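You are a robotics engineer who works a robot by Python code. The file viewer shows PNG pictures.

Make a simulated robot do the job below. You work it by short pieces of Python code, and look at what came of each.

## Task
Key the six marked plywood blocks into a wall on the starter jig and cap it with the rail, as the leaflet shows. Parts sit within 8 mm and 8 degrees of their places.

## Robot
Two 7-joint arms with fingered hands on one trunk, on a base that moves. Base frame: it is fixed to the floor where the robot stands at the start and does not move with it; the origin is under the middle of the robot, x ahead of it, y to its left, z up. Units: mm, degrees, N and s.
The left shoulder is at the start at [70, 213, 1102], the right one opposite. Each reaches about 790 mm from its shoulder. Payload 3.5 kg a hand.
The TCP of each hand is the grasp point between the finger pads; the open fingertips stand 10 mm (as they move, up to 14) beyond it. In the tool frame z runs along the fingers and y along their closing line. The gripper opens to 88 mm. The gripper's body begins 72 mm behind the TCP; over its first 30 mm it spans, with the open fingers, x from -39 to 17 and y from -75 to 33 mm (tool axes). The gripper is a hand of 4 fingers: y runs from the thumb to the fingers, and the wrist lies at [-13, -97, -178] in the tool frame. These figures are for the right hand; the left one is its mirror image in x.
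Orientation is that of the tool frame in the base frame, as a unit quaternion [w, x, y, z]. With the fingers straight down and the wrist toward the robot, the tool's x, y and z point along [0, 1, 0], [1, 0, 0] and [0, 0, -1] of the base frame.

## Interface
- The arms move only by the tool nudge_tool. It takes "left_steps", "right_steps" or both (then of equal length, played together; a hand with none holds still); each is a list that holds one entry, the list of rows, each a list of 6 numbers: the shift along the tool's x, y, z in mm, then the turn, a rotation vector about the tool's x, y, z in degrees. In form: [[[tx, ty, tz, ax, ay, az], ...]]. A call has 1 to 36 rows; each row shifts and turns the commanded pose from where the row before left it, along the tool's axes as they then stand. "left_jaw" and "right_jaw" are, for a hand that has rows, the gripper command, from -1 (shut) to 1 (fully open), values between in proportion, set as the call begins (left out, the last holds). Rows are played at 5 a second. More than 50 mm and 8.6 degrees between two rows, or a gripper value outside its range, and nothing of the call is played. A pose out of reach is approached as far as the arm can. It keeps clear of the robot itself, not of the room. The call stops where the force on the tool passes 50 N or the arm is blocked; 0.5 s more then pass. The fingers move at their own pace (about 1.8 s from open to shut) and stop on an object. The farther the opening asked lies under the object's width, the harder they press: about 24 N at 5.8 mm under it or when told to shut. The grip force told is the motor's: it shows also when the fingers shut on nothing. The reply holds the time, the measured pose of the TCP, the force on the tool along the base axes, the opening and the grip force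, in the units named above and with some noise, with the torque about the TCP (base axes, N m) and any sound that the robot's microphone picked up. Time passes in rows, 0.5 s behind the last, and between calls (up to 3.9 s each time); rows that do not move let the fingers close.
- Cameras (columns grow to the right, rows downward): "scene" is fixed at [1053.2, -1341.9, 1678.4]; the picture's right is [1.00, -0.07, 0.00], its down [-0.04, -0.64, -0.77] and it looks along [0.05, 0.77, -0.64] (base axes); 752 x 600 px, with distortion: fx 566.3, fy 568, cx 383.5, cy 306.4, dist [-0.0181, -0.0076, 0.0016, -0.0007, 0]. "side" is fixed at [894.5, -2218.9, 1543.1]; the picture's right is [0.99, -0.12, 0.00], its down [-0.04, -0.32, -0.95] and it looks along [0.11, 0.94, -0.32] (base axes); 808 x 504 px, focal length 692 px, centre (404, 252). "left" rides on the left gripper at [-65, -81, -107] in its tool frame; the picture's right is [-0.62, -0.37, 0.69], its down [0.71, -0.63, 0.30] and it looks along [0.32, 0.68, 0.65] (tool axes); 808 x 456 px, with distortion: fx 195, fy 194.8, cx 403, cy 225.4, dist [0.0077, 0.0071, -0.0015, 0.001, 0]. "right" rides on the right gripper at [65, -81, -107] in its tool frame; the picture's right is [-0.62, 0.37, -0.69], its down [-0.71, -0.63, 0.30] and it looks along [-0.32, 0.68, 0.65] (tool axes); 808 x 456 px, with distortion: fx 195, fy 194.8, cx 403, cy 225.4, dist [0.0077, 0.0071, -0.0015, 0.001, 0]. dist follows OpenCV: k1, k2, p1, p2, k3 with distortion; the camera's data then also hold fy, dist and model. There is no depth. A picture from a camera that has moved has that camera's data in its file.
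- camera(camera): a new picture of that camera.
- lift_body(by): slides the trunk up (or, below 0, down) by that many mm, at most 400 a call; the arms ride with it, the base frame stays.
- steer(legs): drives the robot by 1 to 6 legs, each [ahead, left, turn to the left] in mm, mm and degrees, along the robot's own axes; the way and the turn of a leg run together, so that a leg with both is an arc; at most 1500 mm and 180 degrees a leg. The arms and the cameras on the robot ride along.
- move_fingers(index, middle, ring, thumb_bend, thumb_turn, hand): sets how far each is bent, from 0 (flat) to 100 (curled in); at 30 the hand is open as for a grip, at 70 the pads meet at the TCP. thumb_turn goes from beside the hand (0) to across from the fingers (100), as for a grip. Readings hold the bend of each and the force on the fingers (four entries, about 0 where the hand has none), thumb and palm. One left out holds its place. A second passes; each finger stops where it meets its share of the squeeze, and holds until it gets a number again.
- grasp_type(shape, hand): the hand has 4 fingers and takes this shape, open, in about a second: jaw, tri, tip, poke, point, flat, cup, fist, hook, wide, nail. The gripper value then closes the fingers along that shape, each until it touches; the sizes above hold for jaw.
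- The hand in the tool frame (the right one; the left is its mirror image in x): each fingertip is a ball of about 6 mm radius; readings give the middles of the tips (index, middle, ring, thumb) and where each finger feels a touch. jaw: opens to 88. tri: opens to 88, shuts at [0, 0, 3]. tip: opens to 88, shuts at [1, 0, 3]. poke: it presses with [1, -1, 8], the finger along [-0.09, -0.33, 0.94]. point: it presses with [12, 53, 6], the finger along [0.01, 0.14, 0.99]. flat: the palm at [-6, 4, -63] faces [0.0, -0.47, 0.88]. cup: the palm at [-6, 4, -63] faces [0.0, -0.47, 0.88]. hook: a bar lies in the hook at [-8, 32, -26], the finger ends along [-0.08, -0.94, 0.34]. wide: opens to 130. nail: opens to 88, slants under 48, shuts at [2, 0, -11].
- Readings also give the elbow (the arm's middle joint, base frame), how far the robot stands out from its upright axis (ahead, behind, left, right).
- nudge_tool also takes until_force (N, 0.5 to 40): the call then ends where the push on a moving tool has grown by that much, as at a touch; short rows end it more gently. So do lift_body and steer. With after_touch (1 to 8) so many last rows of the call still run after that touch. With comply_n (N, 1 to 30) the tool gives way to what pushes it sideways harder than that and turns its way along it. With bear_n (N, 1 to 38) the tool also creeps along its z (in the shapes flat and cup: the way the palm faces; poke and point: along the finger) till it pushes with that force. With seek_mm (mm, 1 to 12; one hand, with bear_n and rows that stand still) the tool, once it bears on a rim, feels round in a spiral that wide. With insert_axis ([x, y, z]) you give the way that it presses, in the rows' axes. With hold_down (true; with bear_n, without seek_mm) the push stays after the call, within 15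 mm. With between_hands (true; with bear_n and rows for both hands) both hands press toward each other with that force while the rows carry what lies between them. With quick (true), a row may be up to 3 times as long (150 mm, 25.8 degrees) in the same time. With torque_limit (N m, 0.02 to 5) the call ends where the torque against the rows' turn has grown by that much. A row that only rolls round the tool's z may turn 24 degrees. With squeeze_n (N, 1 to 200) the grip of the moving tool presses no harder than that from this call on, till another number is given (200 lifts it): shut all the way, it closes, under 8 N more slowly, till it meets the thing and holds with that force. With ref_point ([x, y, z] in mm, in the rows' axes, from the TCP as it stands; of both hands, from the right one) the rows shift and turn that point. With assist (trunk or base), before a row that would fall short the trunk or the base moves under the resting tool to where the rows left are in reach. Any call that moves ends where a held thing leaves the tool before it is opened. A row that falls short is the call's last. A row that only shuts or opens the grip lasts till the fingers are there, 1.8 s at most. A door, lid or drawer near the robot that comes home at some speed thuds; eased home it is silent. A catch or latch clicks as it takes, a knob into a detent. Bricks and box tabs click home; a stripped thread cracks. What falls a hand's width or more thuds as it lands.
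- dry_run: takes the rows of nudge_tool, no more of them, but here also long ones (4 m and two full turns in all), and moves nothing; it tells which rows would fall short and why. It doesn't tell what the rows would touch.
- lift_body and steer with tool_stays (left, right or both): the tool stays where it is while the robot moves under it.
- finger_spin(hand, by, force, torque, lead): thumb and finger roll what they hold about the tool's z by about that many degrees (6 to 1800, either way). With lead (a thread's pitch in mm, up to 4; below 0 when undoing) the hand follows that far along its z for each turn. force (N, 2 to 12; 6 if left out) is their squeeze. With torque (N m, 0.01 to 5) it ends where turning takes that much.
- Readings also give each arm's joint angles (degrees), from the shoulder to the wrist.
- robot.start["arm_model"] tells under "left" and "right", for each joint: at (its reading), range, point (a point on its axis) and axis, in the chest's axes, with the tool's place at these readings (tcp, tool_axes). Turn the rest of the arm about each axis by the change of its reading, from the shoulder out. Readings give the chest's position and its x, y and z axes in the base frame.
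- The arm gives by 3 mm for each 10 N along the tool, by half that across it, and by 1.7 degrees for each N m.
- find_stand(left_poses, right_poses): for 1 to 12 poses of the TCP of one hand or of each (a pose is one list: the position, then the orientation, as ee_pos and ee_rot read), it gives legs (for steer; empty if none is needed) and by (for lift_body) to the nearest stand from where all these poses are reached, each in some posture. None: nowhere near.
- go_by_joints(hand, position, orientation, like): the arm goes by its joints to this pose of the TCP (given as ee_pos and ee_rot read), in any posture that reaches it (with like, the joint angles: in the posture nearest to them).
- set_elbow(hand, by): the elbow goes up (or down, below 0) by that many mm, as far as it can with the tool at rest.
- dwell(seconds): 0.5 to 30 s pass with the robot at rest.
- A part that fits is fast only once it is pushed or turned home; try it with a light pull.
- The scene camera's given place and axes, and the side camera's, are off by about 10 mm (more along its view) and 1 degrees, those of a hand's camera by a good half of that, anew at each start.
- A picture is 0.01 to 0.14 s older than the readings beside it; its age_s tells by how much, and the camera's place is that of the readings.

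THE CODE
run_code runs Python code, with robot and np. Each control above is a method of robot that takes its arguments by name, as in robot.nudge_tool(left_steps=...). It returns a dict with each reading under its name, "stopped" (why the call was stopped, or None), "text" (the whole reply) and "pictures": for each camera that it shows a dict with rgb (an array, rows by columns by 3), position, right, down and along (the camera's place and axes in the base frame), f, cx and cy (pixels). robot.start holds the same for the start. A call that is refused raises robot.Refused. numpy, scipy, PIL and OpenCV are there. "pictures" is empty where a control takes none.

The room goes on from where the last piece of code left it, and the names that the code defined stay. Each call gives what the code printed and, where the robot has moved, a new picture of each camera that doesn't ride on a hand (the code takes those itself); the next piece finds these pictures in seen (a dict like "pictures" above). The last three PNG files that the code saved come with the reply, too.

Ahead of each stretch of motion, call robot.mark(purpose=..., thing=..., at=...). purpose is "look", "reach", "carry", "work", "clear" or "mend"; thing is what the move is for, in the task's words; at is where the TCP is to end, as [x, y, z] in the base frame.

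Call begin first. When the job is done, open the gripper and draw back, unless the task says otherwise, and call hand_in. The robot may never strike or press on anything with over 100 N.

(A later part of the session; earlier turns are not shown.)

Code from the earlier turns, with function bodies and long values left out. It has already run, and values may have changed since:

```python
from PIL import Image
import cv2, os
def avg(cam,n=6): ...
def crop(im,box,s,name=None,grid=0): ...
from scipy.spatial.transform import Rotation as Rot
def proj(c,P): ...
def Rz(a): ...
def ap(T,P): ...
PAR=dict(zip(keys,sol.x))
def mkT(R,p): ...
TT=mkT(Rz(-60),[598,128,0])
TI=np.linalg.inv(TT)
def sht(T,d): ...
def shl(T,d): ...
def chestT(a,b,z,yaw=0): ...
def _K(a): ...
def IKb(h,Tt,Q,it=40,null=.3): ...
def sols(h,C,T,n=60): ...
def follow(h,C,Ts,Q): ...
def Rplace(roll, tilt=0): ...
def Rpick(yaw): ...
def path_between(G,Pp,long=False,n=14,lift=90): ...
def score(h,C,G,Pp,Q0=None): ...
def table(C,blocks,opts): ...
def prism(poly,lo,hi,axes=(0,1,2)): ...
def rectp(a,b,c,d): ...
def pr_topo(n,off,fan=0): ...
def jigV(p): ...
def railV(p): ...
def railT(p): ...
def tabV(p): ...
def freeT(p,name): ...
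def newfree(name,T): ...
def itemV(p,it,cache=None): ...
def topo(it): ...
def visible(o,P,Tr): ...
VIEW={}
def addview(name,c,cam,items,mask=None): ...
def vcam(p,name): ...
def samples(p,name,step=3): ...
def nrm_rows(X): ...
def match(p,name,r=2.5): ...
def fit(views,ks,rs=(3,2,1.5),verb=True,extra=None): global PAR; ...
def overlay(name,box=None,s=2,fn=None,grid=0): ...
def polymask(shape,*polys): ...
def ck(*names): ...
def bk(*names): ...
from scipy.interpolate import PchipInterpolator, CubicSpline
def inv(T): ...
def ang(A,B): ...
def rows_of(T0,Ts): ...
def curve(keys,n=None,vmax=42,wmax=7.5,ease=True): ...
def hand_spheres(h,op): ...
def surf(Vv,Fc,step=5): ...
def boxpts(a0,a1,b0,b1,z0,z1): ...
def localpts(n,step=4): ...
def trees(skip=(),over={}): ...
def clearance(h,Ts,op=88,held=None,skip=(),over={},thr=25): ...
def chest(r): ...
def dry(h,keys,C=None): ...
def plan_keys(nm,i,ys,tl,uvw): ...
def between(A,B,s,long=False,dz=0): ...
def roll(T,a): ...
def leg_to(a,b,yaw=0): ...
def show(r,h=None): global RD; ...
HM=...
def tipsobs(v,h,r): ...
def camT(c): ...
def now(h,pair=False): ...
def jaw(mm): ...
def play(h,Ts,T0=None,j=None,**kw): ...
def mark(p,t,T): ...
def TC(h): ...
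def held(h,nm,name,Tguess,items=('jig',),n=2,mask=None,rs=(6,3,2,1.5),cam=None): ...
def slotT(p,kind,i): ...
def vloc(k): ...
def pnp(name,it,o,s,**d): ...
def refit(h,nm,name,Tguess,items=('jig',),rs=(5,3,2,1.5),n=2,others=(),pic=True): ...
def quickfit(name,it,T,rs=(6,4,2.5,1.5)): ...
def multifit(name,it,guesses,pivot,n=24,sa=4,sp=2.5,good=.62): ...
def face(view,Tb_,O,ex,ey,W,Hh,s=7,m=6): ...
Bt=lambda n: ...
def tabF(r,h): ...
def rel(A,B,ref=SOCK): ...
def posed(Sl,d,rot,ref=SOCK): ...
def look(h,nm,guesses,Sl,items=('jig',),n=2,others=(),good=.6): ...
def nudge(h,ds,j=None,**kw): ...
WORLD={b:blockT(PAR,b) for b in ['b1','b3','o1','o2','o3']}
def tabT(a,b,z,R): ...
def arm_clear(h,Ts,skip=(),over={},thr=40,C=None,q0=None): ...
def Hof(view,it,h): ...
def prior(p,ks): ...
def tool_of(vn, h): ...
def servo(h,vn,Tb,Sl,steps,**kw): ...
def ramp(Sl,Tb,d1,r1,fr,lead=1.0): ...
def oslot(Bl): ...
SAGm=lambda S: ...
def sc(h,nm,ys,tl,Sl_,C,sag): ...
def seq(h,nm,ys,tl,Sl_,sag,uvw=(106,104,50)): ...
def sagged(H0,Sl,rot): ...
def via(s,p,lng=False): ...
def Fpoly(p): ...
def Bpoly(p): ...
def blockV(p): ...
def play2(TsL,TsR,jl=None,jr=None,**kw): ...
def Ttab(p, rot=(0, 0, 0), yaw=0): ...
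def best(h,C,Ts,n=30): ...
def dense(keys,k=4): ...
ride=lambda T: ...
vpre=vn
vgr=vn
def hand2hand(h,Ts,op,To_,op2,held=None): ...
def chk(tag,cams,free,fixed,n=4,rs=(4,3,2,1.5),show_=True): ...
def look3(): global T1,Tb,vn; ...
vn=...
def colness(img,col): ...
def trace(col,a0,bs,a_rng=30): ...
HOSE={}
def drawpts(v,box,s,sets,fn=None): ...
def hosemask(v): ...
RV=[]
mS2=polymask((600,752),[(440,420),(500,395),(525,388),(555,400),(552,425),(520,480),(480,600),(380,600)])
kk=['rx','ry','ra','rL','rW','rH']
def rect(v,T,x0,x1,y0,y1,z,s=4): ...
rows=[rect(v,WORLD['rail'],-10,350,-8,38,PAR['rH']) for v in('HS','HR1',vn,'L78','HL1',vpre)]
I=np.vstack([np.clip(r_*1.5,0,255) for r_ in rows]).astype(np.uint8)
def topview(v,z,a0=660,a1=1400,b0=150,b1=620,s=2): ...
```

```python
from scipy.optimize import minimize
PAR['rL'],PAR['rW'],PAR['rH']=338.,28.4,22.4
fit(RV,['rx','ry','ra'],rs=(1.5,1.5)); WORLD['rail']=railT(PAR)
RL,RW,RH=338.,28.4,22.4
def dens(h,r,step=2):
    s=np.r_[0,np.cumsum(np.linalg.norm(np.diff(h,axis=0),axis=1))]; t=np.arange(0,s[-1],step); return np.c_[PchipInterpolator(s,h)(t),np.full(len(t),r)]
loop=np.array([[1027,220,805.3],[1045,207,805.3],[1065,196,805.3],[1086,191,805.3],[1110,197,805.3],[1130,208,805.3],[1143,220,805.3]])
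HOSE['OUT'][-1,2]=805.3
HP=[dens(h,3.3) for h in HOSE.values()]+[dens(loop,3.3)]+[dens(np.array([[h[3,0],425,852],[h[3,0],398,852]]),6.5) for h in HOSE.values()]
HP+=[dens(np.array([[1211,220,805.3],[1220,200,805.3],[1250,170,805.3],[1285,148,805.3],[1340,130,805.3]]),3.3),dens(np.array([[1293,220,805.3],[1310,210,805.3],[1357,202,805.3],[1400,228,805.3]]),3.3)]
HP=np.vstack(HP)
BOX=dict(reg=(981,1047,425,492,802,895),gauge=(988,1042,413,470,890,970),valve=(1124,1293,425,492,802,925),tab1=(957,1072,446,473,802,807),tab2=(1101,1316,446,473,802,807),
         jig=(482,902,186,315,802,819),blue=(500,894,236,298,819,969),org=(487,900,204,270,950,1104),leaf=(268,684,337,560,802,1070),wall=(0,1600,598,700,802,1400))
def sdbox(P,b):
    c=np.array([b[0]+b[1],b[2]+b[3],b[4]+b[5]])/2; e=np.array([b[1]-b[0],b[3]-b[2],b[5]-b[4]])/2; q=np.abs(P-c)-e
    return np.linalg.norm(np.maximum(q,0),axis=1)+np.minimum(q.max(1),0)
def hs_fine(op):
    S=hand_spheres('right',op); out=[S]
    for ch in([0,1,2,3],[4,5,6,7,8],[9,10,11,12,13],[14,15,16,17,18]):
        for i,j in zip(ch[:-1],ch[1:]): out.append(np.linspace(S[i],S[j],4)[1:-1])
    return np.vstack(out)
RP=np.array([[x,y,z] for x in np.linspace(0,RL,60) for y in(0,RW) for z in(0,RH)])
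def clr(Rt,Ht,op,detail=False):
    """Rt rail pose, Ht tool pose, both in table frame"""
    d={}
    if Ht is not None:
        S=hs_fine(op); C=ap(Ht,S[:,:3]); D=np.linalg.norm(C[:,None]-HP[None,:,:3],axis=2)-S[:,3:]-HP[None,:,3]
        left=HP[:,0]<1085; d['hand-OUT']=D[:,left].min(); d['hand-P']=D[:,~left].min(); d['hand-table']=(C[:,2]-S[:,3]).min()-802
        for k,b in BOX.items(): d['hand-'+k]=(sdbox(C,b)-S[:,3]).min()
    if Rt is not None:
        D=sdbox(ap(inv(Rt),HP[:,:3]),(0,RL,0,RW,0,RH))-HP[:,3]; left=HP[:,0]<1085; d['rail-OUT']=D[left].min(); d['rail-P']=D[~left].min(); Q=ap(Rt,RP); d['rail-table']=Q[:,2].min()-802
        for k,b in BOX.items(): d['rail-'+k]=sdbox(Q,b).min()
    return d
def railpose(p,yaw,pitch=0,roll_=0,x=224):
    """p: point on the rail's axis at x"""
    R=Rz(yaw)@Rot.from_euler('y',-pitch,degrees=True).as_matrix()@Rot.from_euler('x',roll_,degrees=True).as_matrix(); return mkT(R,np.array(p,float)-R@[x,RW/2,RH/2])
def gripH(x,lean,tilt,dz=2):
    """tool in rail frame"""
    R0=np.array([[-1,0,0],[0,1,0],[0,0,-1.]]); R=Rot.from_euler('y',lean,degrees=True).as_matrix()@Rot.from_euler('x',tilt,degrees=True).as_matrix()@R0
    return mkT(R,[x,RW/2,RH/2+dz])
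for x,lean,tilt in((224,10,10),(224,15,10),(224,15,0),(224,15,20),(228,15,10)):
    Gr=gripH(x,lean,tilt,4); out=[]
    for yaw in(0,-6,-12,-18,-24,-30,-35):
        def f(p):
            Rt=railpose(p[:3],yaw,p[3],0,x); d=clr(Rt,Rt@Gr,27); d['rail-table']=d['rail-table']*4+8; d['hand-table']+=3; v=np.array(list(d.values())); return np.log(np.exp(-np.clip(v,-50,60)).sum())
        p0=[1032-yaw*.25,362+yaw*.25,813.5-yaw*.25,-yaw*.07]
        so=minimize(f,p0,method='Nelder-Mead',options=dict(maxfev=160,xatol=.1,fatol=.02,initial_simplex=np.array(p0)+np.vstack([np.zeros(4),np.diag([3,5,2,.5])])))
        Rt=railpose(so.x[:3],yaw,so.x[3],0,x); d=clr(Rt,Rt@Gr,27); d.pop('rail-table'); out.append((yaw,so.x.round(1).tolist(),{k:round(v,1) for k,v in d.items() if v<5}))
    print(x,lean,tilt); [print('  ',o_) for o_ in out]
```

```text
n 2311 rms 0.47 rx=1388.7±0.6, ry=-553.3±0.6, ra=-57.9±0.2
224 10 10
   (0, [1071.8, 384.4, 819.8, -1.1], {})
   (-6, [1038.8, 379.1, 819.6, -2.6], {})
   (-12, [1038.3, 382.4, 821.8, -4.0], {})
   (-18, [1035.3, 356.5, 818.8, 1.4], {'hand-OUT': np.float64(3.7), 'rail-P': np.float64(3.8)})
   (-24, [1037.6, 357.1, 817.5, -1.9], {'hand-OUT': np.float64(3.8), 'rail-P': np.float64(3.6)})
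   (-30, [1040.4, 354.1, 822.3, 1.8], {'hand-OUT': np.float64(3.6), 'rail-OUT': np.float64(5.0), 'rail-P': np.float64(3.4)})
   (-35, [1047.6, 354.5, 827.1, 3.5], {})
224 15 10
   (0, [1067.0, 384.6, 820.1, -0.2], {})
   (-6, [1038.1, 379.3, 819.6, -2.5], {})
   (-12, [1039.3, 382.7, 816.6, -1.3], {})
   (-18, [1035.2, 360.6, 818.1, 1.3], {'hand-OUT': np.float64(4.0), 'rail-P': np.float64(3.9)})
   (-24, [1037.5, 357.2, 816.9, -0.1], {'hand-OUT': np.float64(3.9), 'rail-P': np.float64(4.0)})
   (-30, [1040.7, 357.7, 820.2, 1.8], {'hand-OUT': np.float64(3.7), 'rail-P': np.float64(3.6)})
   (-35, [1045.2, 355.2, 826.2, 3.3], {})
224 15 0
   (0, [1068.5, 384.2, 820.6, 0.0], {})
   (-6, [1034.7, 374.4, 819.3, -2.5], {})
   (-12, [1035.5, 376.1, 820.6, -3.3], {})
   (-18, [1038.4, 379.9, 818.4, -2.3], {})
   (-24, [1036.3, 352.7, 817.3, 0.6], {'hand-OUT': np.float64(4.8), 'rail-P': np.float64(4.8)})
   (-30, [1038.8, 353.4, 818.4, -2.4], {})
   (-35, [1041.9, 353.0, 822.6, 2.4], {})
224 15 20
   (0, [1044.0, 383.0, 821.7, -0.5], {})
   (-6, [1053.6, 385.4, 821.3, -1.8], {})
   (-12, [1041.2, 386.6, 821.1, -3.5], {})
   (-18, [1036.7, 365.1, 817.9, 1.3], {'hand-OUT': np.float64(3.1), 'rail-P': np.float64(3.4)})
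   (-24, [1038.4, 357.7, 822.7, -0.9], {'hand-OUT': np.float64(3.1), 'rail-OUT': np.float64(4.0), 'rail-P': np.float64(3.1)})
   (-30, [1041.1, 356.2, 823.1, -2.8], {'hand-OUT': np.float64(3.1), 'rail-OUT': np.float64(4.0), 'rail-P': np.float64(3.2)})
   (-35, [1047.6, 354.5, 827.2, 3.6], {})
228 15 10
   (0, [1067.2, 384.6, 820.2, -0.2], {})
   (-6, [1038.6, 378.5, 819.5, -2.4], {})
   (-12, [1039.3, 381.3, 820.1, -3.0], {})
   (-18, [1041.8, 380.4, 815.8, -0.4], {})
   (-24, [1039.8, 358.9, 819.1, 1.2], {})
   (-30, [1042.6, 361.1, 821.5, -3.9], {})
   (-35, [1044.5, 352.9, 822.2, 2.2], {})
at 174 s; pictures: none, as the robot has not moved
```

```python
RT0=TI@WORLD['rail']; print(RT0.round(2))
def plcpose(x,lean,tilt,dz=0): return TT@railpose((737-169+x,221,1086+RH/2+dz),0,0,0,x)@gripH(x,lean,tilt,2)
def extkeys(x,lean,tilt):
    Gr=gripH(x,lean,tilt,2)
    K=[railpose(p,y,pt,0,x) for p,y,pt in(((1110,368,813.2),0,0),((1036,372,814),-8,0),((1037,358,817),-24,1),((1045,354,824),-36,3),((1200,240,835),-36,3),((1180,190,900),-25,0))]
    return [TT@railpose((1120,362,813.2),2,0,0,x)@gripH(x,-12,tilt,2)]+[TT@k@Gr for k in K]
for tilt in(5,15):
  ek=dense(extkeys(224,12,tilt),2)
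  for a,b,z in((900,-396,1104),(900,-396,1200),(900,-396,1270),(800,-396,1104),(800,-396,1200),(700,-396,1104),(700,-396,1200),(600,-396,1104),(600,-396,1200),(800,-330,1150)):
    C=chestT(a,b,z); print(tilt,a,b,z,'ext',best('right',C,ek),'plc',best('right',C,[plcpose(224,12,tilt,30),plcpose(224,12,tilt)]))
```

```text
[[  1.   -0.    0.  985.3]
 [  0.    1.    0.  344.1]
 [  0.    0.    1.  802. ]
 [  0.    0.    0.    1. ]]
5 900 -396 1104 ext -1 plc 3
5 900 -396 1200 ext -99 plc 12
5 900 -396 1270 ext -99 plc 15
5 800 -396 1104 ext -99 plc 26
5 800 -396 1200 ext -99 plc 30
5 700 -396 1104 ext -99 plc 30
5 700 -396 1200 ext -99 plc 37
5 600 -396 1104 ext -99 plc 29
5 600 -396 1200 ext -99 plc 38
5 800 -330 1150 ext 35 plc 30
15 900 -396 1104 ext 20 plc 11
15 900 -396 1200 ext -99 plc 16
15 900 -396 1270 ext -99 plc 17
15 800 -396 1104 ext 12 plc 29
15 800 -396 1200 ext -99 plc 32
15 700 -396 1104 ext -99 plc 32
15 700 -396 1200 ext -99 plc 39
15 600 -396 1104 ext -99 plc 30
15 600 -396 1200 ext -99 plc 38
15 800 -330 1150 ext 28 plc 29
at 174 s; pictures: none, as the robot has not moved
```

```python
for a,b in((800,-330),(820,-335),(780,-330)):
    C=chestT(a,b,1104); print(a,b,best('right',C,dense(extkeys(224,12,6),2)),best('right',C,[plcpose(224,12,6,30),plcpose(224,12,6)]))
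TL=now('left'); TR=now('right'); dv=np.array([800-899.3,-332+396.2,0])
parkL=TL.copy(); parkL[:3,3]=ap(TT,np.array([465,150,1165])-dv)
b1_=sht(shl(TL,(0,0,-45)),(3,0,0)); b2_=sht(shl(TL,(0,0,-100)),(-25,0,5))
PL=curve([TL,b1_,b2_,parkL],vmax=45); print(len(PL))
clearance('left',PL,60,thr=50); Q=arm_clear('left',PL); print(dry('left',PL)['text'][:100])
clearance('left',[sht(parkL,dv*s) for s in np.linspace(0,1,5)],60,thr=80); clearance('right',[sht(TR,dv*s) for s in np.linspace(0,1,5)],60,thr=80)
print(leg_to(800,-332))
```

```text
800 -330 32 25
820 -335 31 26
780 -330 31 26
11
   ('hand', 'o3') 0:15(s4) 1:30(s9)
   margins [24, 17, 10, 5, 1, -7, 0, 3, 6, 9, 13] [ 157.   77.   63.  102.   64.  -33. -159.]
every row is in reach
left fingertips at the last pose, as now bent (base frame): [[969.0, -348.0, 1
[62.53012693350197, 103.36783101357376, 0.1999999999999993]
at 174 s; pictures: scene, side
```

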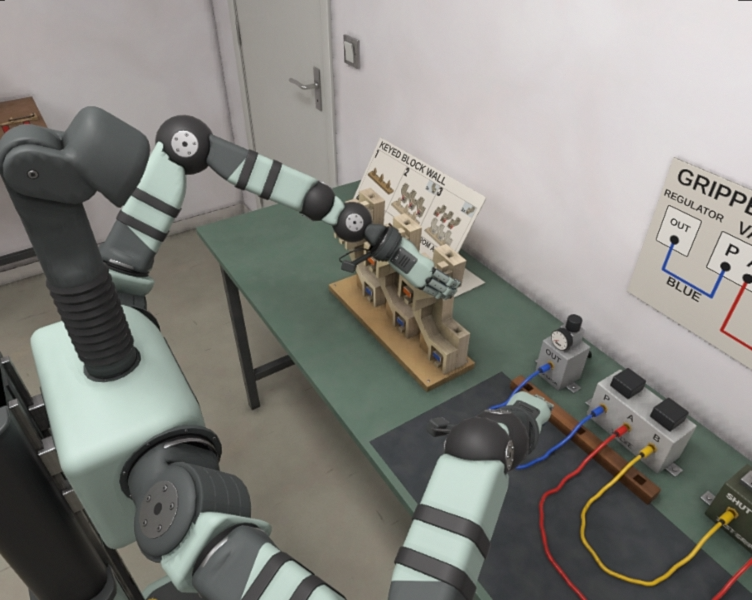

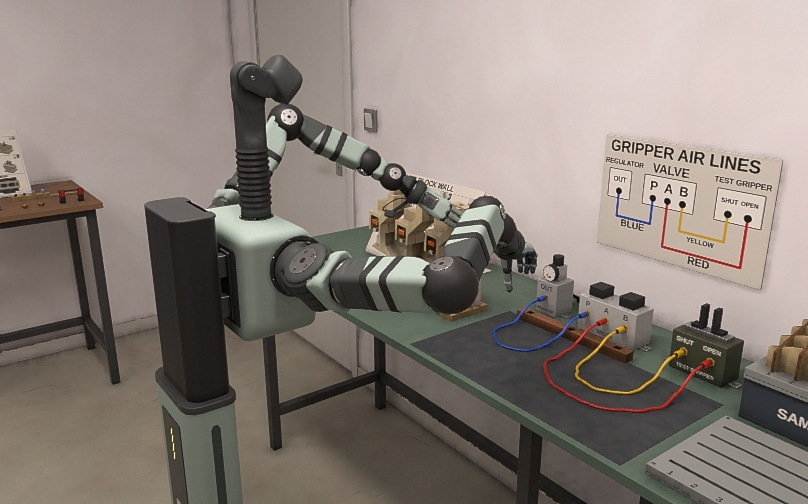

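```python
pins=np.array([ap(WORLD[k],[106.2,142,44]) for k in('o1','o2','o3')]); print(ap(TI,pins))
def camat(h,T):
    c=dict(VIEW[vn]['c']); M=T@TC(h); c['position']=M[:3,3]; c['right']=M[:3,0]; c['down']=M[:3,1]; c['along']=M[:3,2]; return c
for rl,yw,p in((0,0,(465,150,1150)),(25,0,(465,150,1140)),(25,-20,(480,150,1140)),(40,-20,(480,150,1130)),(15,-25,(490,150,1150)),(0,-30,(500,145,1150))):
    T=mkT(TT[:3,:3]@Rz(yw)@TI[:3,:3]@roll(TL,rl)[:3,:3],ap(TT,p)); c=camat('left',T); uv=proj(c,pins); uv2=proj(c,pins+[0,0,30])
    T2=sht(T,-dv); P_=curve([TL,b1_,between(b2_,T2,.08),T2],vmax=45)
    print(rl,yw,p,ap(TI,c['position']).round(),uv.round().tolist(),[int(HM['left'][int(np.clip(v,0,455)),int(np.clip(u,0,807))]) for u,v in np.vstack([uv,uv2])]); arm_clear('left',P_)
```

```text
[[ 602.4  220.9 1092.5]
 [ 734.8  220.4 1093.3]
 [ 873.1  222.2 1092.7]]
0 0 (465, 150, 1150) [ 379.   28. 1169.] [[406.0, 209.0], [374.0, 177.0], [355.0, 157.0]] [0, 0, 0, 1, 0, 0]
   margins [24, 17, 11, 6, 2, -7, -5, 2, 6, 10, 12] [ 157.   79.   63.  104.   63.  -32. -160.]
25 0 (465, 150, 1140) [ 364.   52. 1194.] [[383.0, 247.0], [345.0, 231.0], [321.0, 222.0]] [1, 1, 1, 1, 1, 1]
   margins [24, 17, 11, 6, 2, -9, -16, 0, 1, -17, -59] [ 170.   63.   35.  100.   59.  -42. -172.]
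25 -20 (480, 150, 1140) [ 352.   93. 1194.] [[412.0, 273.0], [377.0, 267.0], [357.0, 264.0]] [0, 1, 1, 1, 1, 1]
   margins [24, 17, 12, 7, 3, 0, -24, -23, -51, -126, -117] [ 170.   44.   -1.   97.    9.  -66. -172.]
40 -20 (480, 150, 1130) [ 357.  107. 1207.] [[407.0, 296.0], [370.0, 301.0], [348.0, 305.0]] [1, 1, 1, 1, 1, 0]
   margins [24, 17, 11, 6, 3, -9, -28, -32, -69, -133, -85, -42] [ 170.   26.  -19.   96.  -28.  -64. -166.]
15 -25 (490, 150, 1150) [ 356.   93. 1190.] [[428.0, 265.0], [394.0, 255.0], [375.0, 250.0]] [0, 0, 1, 0, 1, 1]
   margins [24, 17, 10, 6, 2, -16, -25, -21, -56, -72] [ 170.   52.   11.   93.   21.  -68. -172.]
0 -30 (500, 145, 1150) [ 364.   82. 1169.] [[442.0, 263.0], [411.0, 243.0], [394.0, 233.0]] [0, 0, 0, 0, 0, 1]
   margins [24, 17, 11, 6, 2, -8, -14, 0, 0, 0] [ 170.   63.   25.   92.   32.  -67. -170.]
at 174 s; pictures: none, as the robot has not moved
```

```python
for rl,yw,p in((-20,0,(480,165,1150)),(-35,0,(480,165,1150)),(-25,-10,(490,165,1150)),(-45,-10,(490,170,1160)),(-25,10,(480,170,1140))):
    T=mkT(TT[:3,:3]@Rz(yw)@TI[:3,:3]@roll(TL,rl)[:3,:3],ap(TT,p)); c=camat('left',T); uv=proj(c,pins); uv2=proj(c,pins+[0,0,30])
    T2=sht(T,-dv); b2_=sht(shl(TL,(0,0,-85)),(-20,-10,-5)); P_=curve([TL,b1_,between(b2_,T2,.08),T2],vmax=45)
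    print(rl,yw,p,ap(TI,c['position']).round(),uv.round().tolist(),[int(HM['left'][int(np.clip(v,0,455)),int(np.clip(u,0,807))]) for u,v in np.vstack([uv,uv2])]); arm_clear('left',P_); clearance('left',P_[2:],60,thr=50); clearance('left',[T],60,thr=90)
```

```text
-20 0 (480, 165, 1150) [ 418.   27. 1146.] [[431.0, 186.0], [406.0, 135.0], [390.0, 102.0]] [0, 0, 0, 0, 0, 0]
   margins [24, 17, 11, 6, 2, -10, 0, 5, 10, 15] [ 155.   85.   62.  112.   50.  -21. -138.]
   ('hand', 'o1') 0:84(s4)
-35 0 (480, 165, 1150) [ 442.   20. 1134.] [[452.0, 173.0], [437.0, 105.0], [428.0, 58.0]] [0, 0, 0, 0, 0, 0]
   margins [24, 17, 11, 7, 2, -6, 1, 7, 13, 18] [ 152.   91.   64.  118.   44.  -12. -126.]
   ('hand', 'o1') 0:86(s4)
-25 -10 (490, 165, 1150) [ 412.   36. 1142.] [[442.0, 202.0], [420.0, 154.0], [408.0, 126.0]] [0, 0, 0, 0, 0, 0]
   margins [24, 17, 11, 7, 3, 0, 0, 4, 10, 15] [ 155.   85.   58.  108.   44.  -30. -140.]
   ('hand', 'o1') 0:85(s4)
-45 -10 (490, 170, 1160) [ 444.   28. 1139.] [[476.0, 188.0], [468.0, 119.0], [464.0, 74.0]] [0, 0, 0, 0, 0, 0]
   margins [24, 17, 11, 7, 3, 0, 1, 7, 13, 18] [ 152.   90.   61.  114.   37.  -18. -122.]
-25 10 (480, 170, 1140) [ 451.   22. 1132.] [[428.0, 164.0], [404.0, 93.0], [388.0, 41.0]] [0, 0, 0, 0, 0, 0]
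   margins [24, 17, 11, 7, 2, -5, 0, 5, 11, 16] [ 154.   87.   62.  120.   49.   -4. -126.]
   ('hand', 'o1') 0:72(s4)
at 174 s; pictures: none, as the robot has not moved
```

```python
T=mkT(TT[:3,:3]@Rz(-10)@TI[:3,:3]@roll(TL,-28)[:3,:3],ap(TT,(488,166,1150))); parkL=sht(T,-dv)
PL=curve([TL,b1_,between(b2_,parkL,.08),parkL],vmax=40); d_=dry('left',PL)['text']; print(d_[:100]); assert d_.startswith('every row')
mark('clear','third orange block',parkL)
r=play('left',PL,TL)
G1=TT@RT0@gripH(134,-12,5,1.5)
mark('reach','rail',G1)
r=show(robot.steer(legs=[leg_to(800,-332)])); print(ap(TI,r['chest position']),r['robot x, y, heading'])
cl=avg('left',3); cr=avg('right',3)
Image.fromarray(cl['rgb'].astype(np.uint8)).resize((1616,912)).save('a.png'); Image.fromarray(cr['rgb'].astype(np.uint8)).resize((1616,912)).save('b.png')
```

```text
every row is in reach
left fingertips at the last pose, as now bent (base frame): [[998.0, -359.0, 1
t=176.6 stopped=None
 left: tab [ 582.6  101.1 1146.9] F [1.2, 0.1, 1.6] Tq [0.03, -0.02, 0.02] w 59.5 gf 0.0 ff [0.0, 0.1, 0.1, 0.0, 0.1, 0.2] q [ 170   87   43  109   42  -29 -138] {"left joints allow a turn about the tool's z of": [40.0, -90.0]}
  off target [-3.1 -1.2 -0.7] 0.35 rows 11
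t=178.5 stopped=None
 left: tab [ 477.7  161.7 1147.8] F [0.2, 0.0, -0.4] Tq [-0.01, 0.02, 0.0] w 59.5 gf 0.0 ff [0.1, 0.1, 0.0, 0.0, 0.0, 0.0] q [ 170   87   43  109   42  -29 -138]
 right: tab [1089.3  176.9 1027.9] F [0.1, 0.1, 0.1] Tq [0.01, -0.03, -0.02] w 61.0 gf 0.2 ff [0.0, 0.0, 0.1, 0.0, 0.0, 0.0] q [128  76  73 115  54   0 -70] 
[ 796.2 -332.9 1103.4] [702.5, -728.6, 29.8]
at 178 s; pictures: scene, side, a.png, b.png
```

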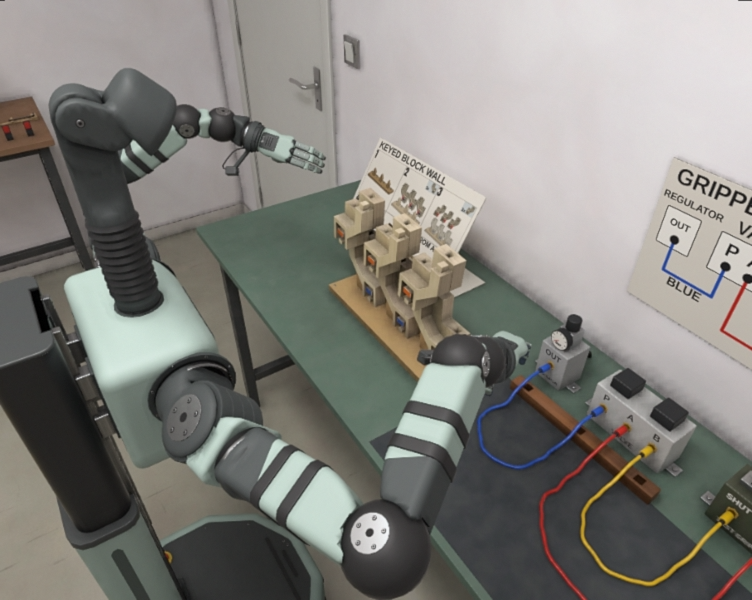

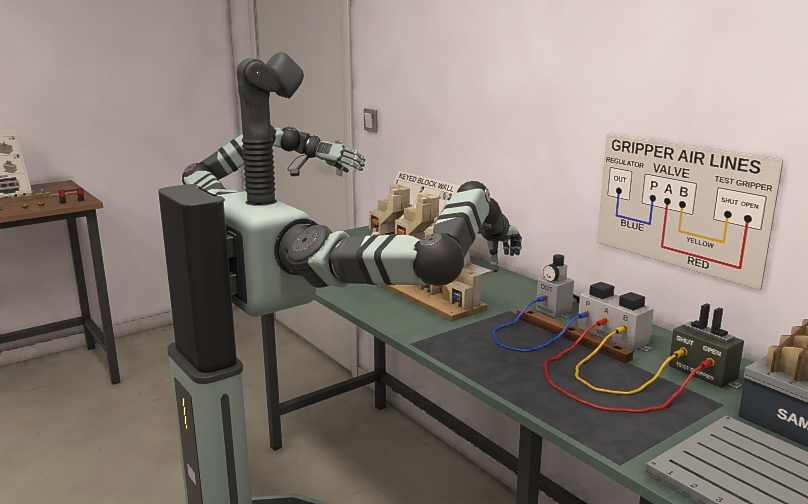

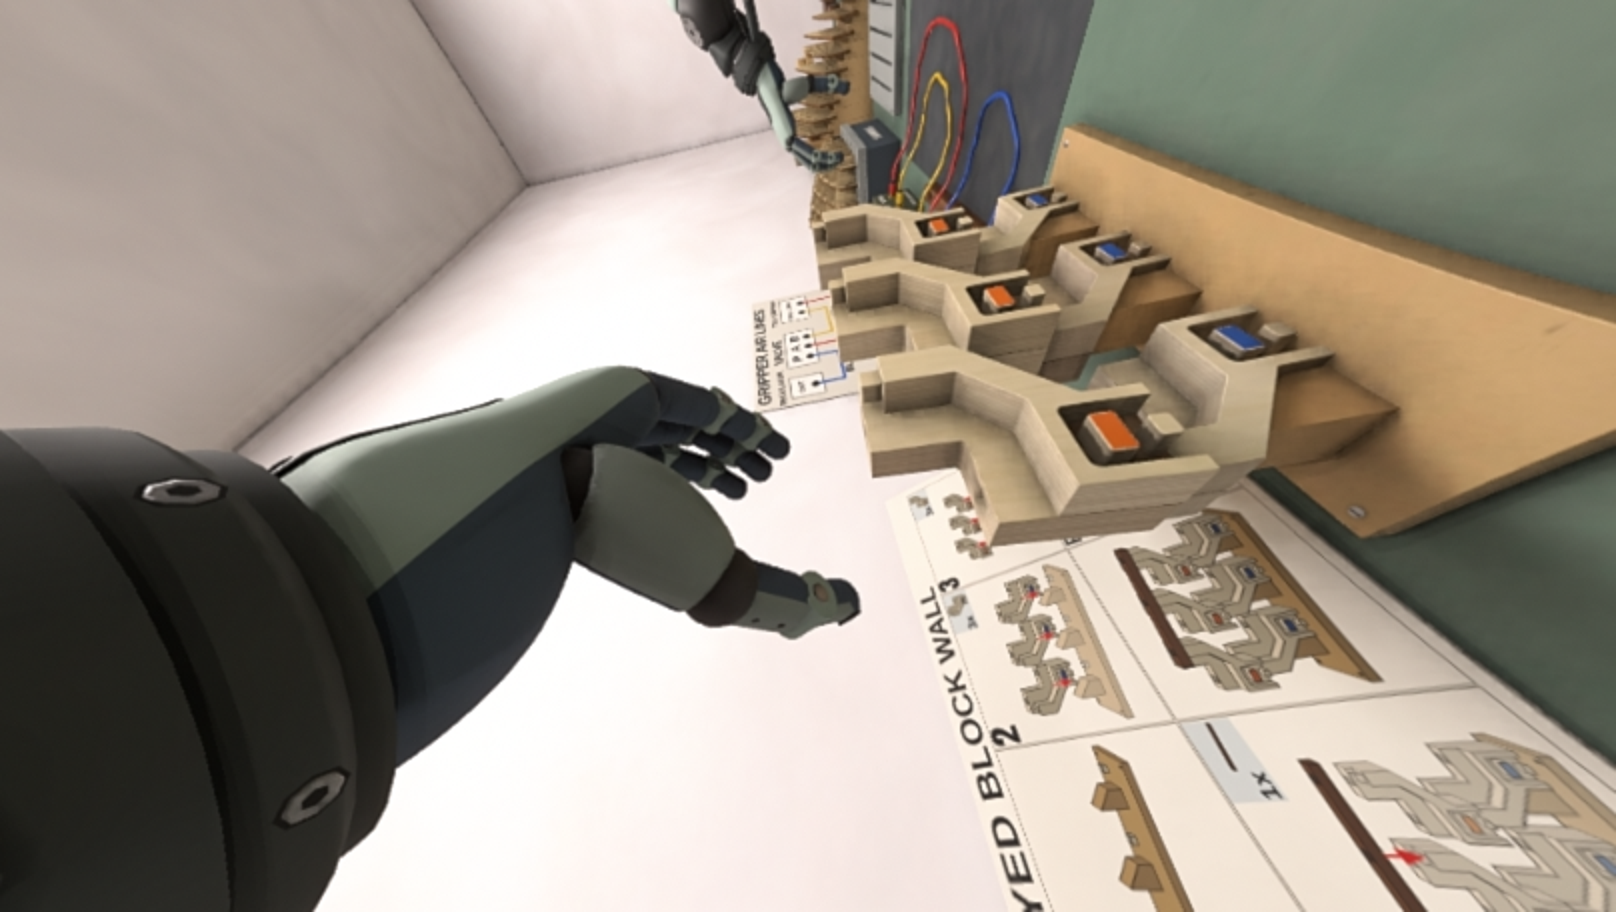

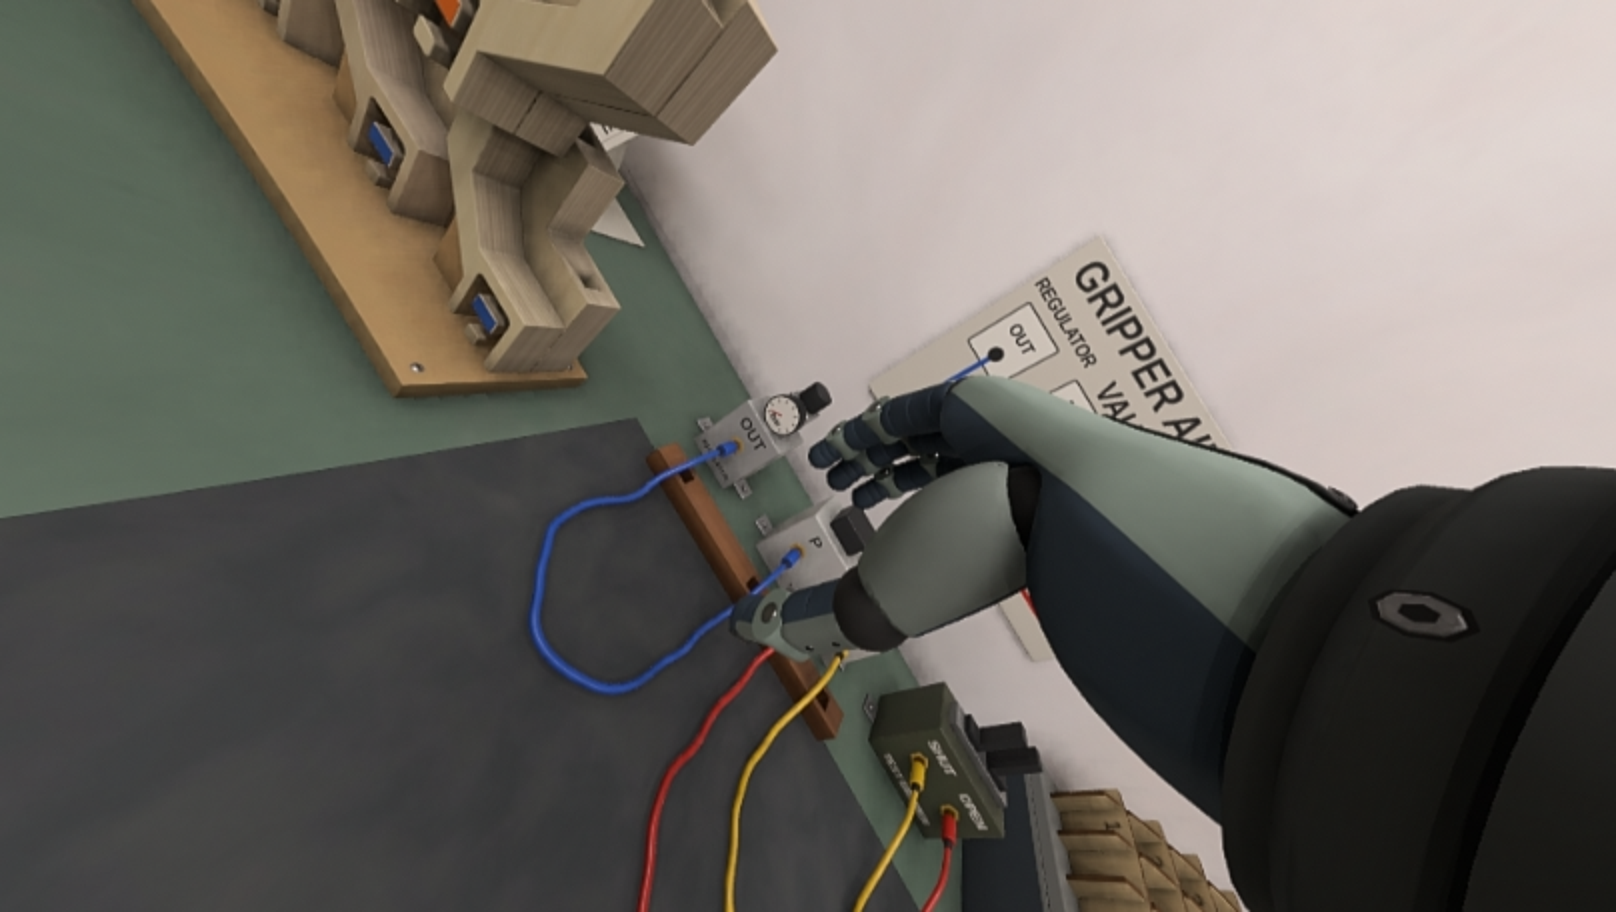

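```python
BL=['b1','b2','b3','o1','o2','o3']
mS=polymask((600,752),[(415,345),(440,330),(530,325),(535,370),(480,400),(440,520),(380,600),(330,560),(400,380)])
mD=polymask((504,808),[(250,215),(380,232),(430,232),(455,195),(480,178),(525,225),(525,275),(480,262),(455,292),(400,290),(250,300)])
o=chk('w1',[('left',HM['left']),('right',HM['right']),('scene',mS),('side',mD)],BL,['jig'],n=8,rs=(3,2,1.5,1.5))
def report(o):
    for i in range(3):
        Nb=slotT(PAR,'b',i); No=oslot(Nb); cen=np.array([60,70,29.])
        print(f'b{i+1}',rel(Nb,o[f'b{i+1}'],cen)); print(f'o{i+1}',rel(No,o[f'o{i+1}'],cen),'pin shift',TI[:3,:3]@(ap(o[f'o{i+1}'],[106.2,135,44])-ap(No,[106.2,135,44])))
report(o)
for v in('w1le','w1ri'): print([round(PAR[v+':'+k],2) for k in 'xyzabc'])
overlay('w1le',(390,50,720,290),4,'a.png'); overlay('w1sc',(320,170,490,400),5,'b.png')
```

```text
o1 ('d', array([-0.5, -0.7,  1.7]), 'rot', array([0.7, 4.2, 0.2])) pin [ 602.9  221.2 1092.5]
o2 ('d', array([-0.4, -0.9,  1.2]), 'rot', array([0. , 3.8, 0. ])) pin [ 736.4  221.3 1093.3]
o3 ('d', array([-1.1, -1.3,  0.9]), 'rot', array([ 0. ,  4.5, -0.2])) pin [ 872.7  221.7 1092.4]
b1 ('d', array([-0. , -0.2,  1. ]), 'rot', array([-0.4, -0.2,  0.2]))
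o1 ('d', array([ 4.3, -1. , -0.4]), 'rot', array([0.4, 4.2, 0.3])) pin shift [ 9.  -1.2 -4. ]
b2 ('d', array([ 0.1, -0.8,  1. ]), 'rot', array([ 0.2, -0.2, -0.1]))
o2 ('d', array([ 3.8, -1.8, -0.3]), 'rot', array([0.1, 3.5, 0.4])) pin shift [ 7.8 -1.6 -3.2]
b3 ('d', array([ 0.2, -0.5,  1.1]), 'rot', array([-0. , -0.4, -0. ]))
o3 ('d', array([ 4.3, -1.5, -0.4]), 'rot', array([ 0. ,  4.3, -0.2])) pin shift [ 9.  -1.7 -4.1]
[np.float64(1.08), np.float64(0.58), np.float64(-0.11), np.float64(0.07), np.float64(0.03), np.float64(-0.05)]
[np.float64(-0.08), np.float64(-0.73), np.float64(0.05), np.float64(-0.12), np.float64(-0.03), np.float64(0.04)]
at 178 s; pictures: a.png, b.png
```

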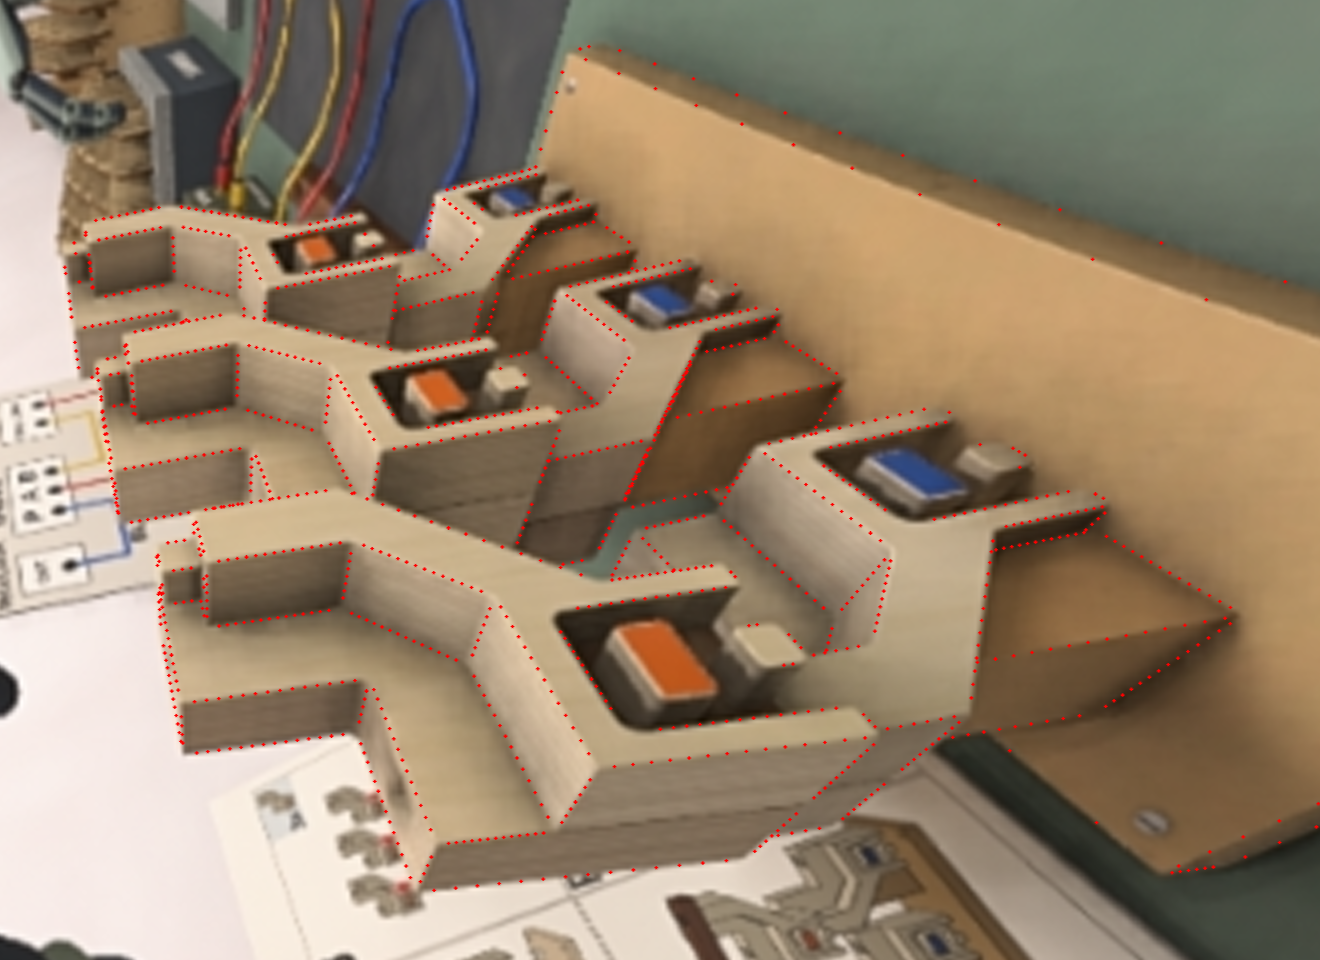

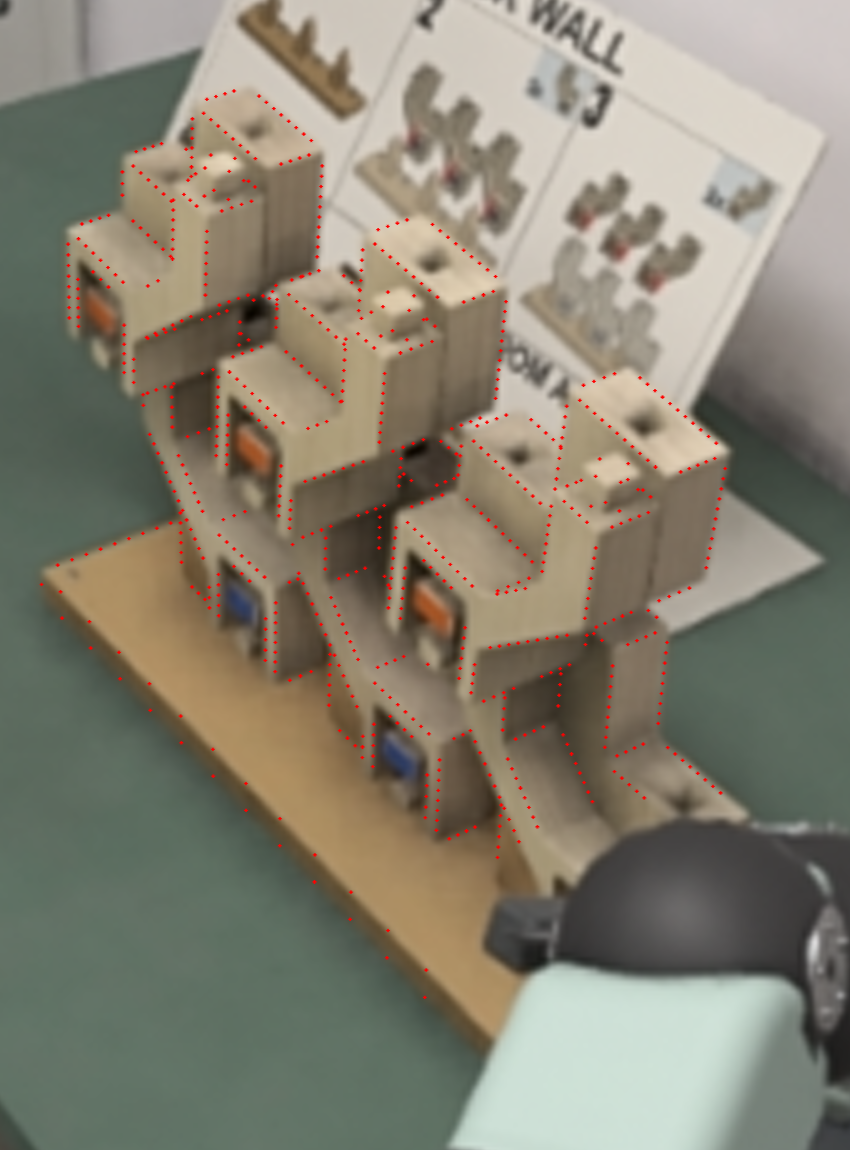

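```python
for k in BL: WORLD[k]=o[k].copy(); newfree(k+'@set',o[k])
def hpose(a,b,z,lean,tilt,yaw=0):
    R0=np.array([[-1,0,0],[0,1,0],[0,0,-1.]]); return mkT(Rz(yaw)@Rot.from_euler('y',lean,degrees=True).as_matrix()@Rot.from_euler('x',tilt,degrees=True).as_matrix()@R0,[a,b,z])
def low(d,t=12): return {k:round(float(v),1) for k,v in d.items() if v<t}
print('rail centre b at 1120',ap(RT0,[135,RW/2,0]))
for lean in(-16,-12,-8):
    for a in(1116,1120): print('start',lean,a,low(clr(None,hpose(a,363.2,814,lean,4,2),46)),low(clr(None,hpose(a,363.2,814,lean,4,2),27)), 'ring z',round(ap(hpose(a,363.2,814,lean,4,2),[-23,20,0])[2],1))
for lean in(12,16):
    for b in(364,372):
        for a in(1026,1030): print('end',lean,a,b,low(clr(None,hpose(a,b,815,lean,4,0),46)),low(clr(None,hpose(a,b,815,lean,4,0),27)))
```

```text
rail centre b at 1120 [1119.7  363.2  802. ]
start -16 1116 {'hand-P': 8.4, 'hand-table': 1.6} {'hand-P': 9.1, 'hand-table': 2.3} ring z 821.7
start -16 1120 {'hand-P': 4.5, 'hand-table': 1.6} {'hand-P': 5.3, 'hand-table': 2.3} ring z 821.7
start -12 1116 {'hand-P': 5.9, 'hand-table': 1.6} {'hand-P': 6.4, 'hand-table': 2.2} ring z 820.1
start -12 1120 {'hand-P': 2.0, 'hand-table': 1.6} {'hand-P': 2.6, 'hand-table': 2.2} ring z 820.1
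start -8 1116 {'hand-P': 3.3, 'hand-table': 1.5} {'hand-P': 3.8, 'hand-table': 2.2} ring z 818.6
start -8 1120 {'hand-P': -0.7, 'hand-table': 1.5} {'hand-P': 0.1, 'hand-table': 2.2} ring z 818.6
end 12 1026 364 {'hand-OUT': -1.7, 'hand-table': 2.6} {'hand-OUT': -0.8, 'hand-table': 3.0}
end 12 1030 364 {'hand-OUT': 2.2, 'hand-table': 2.6} {'hand-OUT': 2.9, 'hand-table': 3.0}
end 12 1026 372 {'hand-OUT': -1.9, 'hand-table': 2.6, 'hand-reg': 11.7} {'hand-OUT': -1.9, 'hand-table': 3.0}
end 12 1030 372 {'hand-OUT': 2.1, 'hand-table': 2.6, 'hand-reg': 11.7} {'hand-OUT': 2.0, 'hand-table': 3.0}
end 16 1026 364 {'hand-OUT': 0.7, 'hand-table': 2.1} {'hand-OUT': 1.4, 'hand-table': 1.5}
end 16 1030 364 {'hand-OUT': 4.6, 'hand-table': 2.1} {'hand-OUT': 5.2, 'hand-table': 1.5}
end 16 1026 372 {'hand-OUT': 0.5, 'hand-table': 2.1, 'hand-reg': 11.7} {'hand-OUT': 0.5, 'hand-table': 1.5}
end 16 1030 372 {'hand-OUT': 4.5, 'hand-table': 2.1, 'hand-reg': 11.7} {'hand-OUT': 4.5, 'hand-table': 1.5}
at 178 s; pictures: none, as the robot has not moved
```

```python
TR=now('right'); G1=TT@hpose(1120.5,363.2,814.5,-16,4,2); pre=sht(shl(G1,(0,0,-52)),(-3,0,0))
mid=sht(between(TR,pre,.6),(0,5,25))
PR=curve([TR,mid,pre],vmax=40); print(len(PR))
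print([min(clr(None,TI@T,50).values()).round() for T in PR]); arm_clear('right',PR+[G1],skip=('rail',)); d_=dry('right',PR+[G1])['text']; print(d_[:60]); assert d_.startswith('every row')
mark('reach','rail',G1)
r=play('right',PR,TR,j=jaw(46))
addview('RP1',avg('right',6),'R0',['rail','jig','b3@set'],HM['right']); VIEW['RP1']['mask']=HM['right']|hosemask('RP1')
fit(['RP1'],ck('RP1:'),rs=(3,2,1.5),verb=2)
I=overlay('RP1',None,2); 
for q in proj(vcam(PAR,'RP1'),ap(TT,np.vstack(list(HOSE.values()))))*2: cv2.circle(I,(int(q[0]),int(q[1])),2,(0,255,0),-1)
Image.fromarray(I).save('a.png')
```

```text
8
[np.float64(166.0), np.float64(159.0), np.float64(125.0), np.float64(95.0), np.float64(71.0), np.float64(45.0), np.float64(30.0), np.float64(23.0)]
   margins [31, 32, 34, 35, 36, 38, 39, 40, 47] [ 94.  30.  59.  55.  37.  12. -68.]
every row is in reach
right fingertips at the last pose, as 
t=181.0 stopped=None
 right: tab [1103.4  361.1  865.3] F [-0.2, 0.4, 0.1] Tq [0.02, -0.04, 0.01] w 45.1 gf 0.1 ff [0.1, 0.0, 0.0, 0.0, 0.0, 0.1] q [101  31  61  61  44  13 -66] {"right joints allow a turn about the tool's z of": [50.0, -50.0]}
  off target [0.1 1.1 0.2] 0.29 rows 8
n 60 rms 0.5 RP1:x=0.5±0.7, RP1:y=-1.0±0.6, RP1:z=-0.0±0.6, RP1:a=-0.1±0.1, RP1:b=-0.0±0.2, RP1:c=0.0±0.1
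at 181 s; pictures: scene, side, a.png
```

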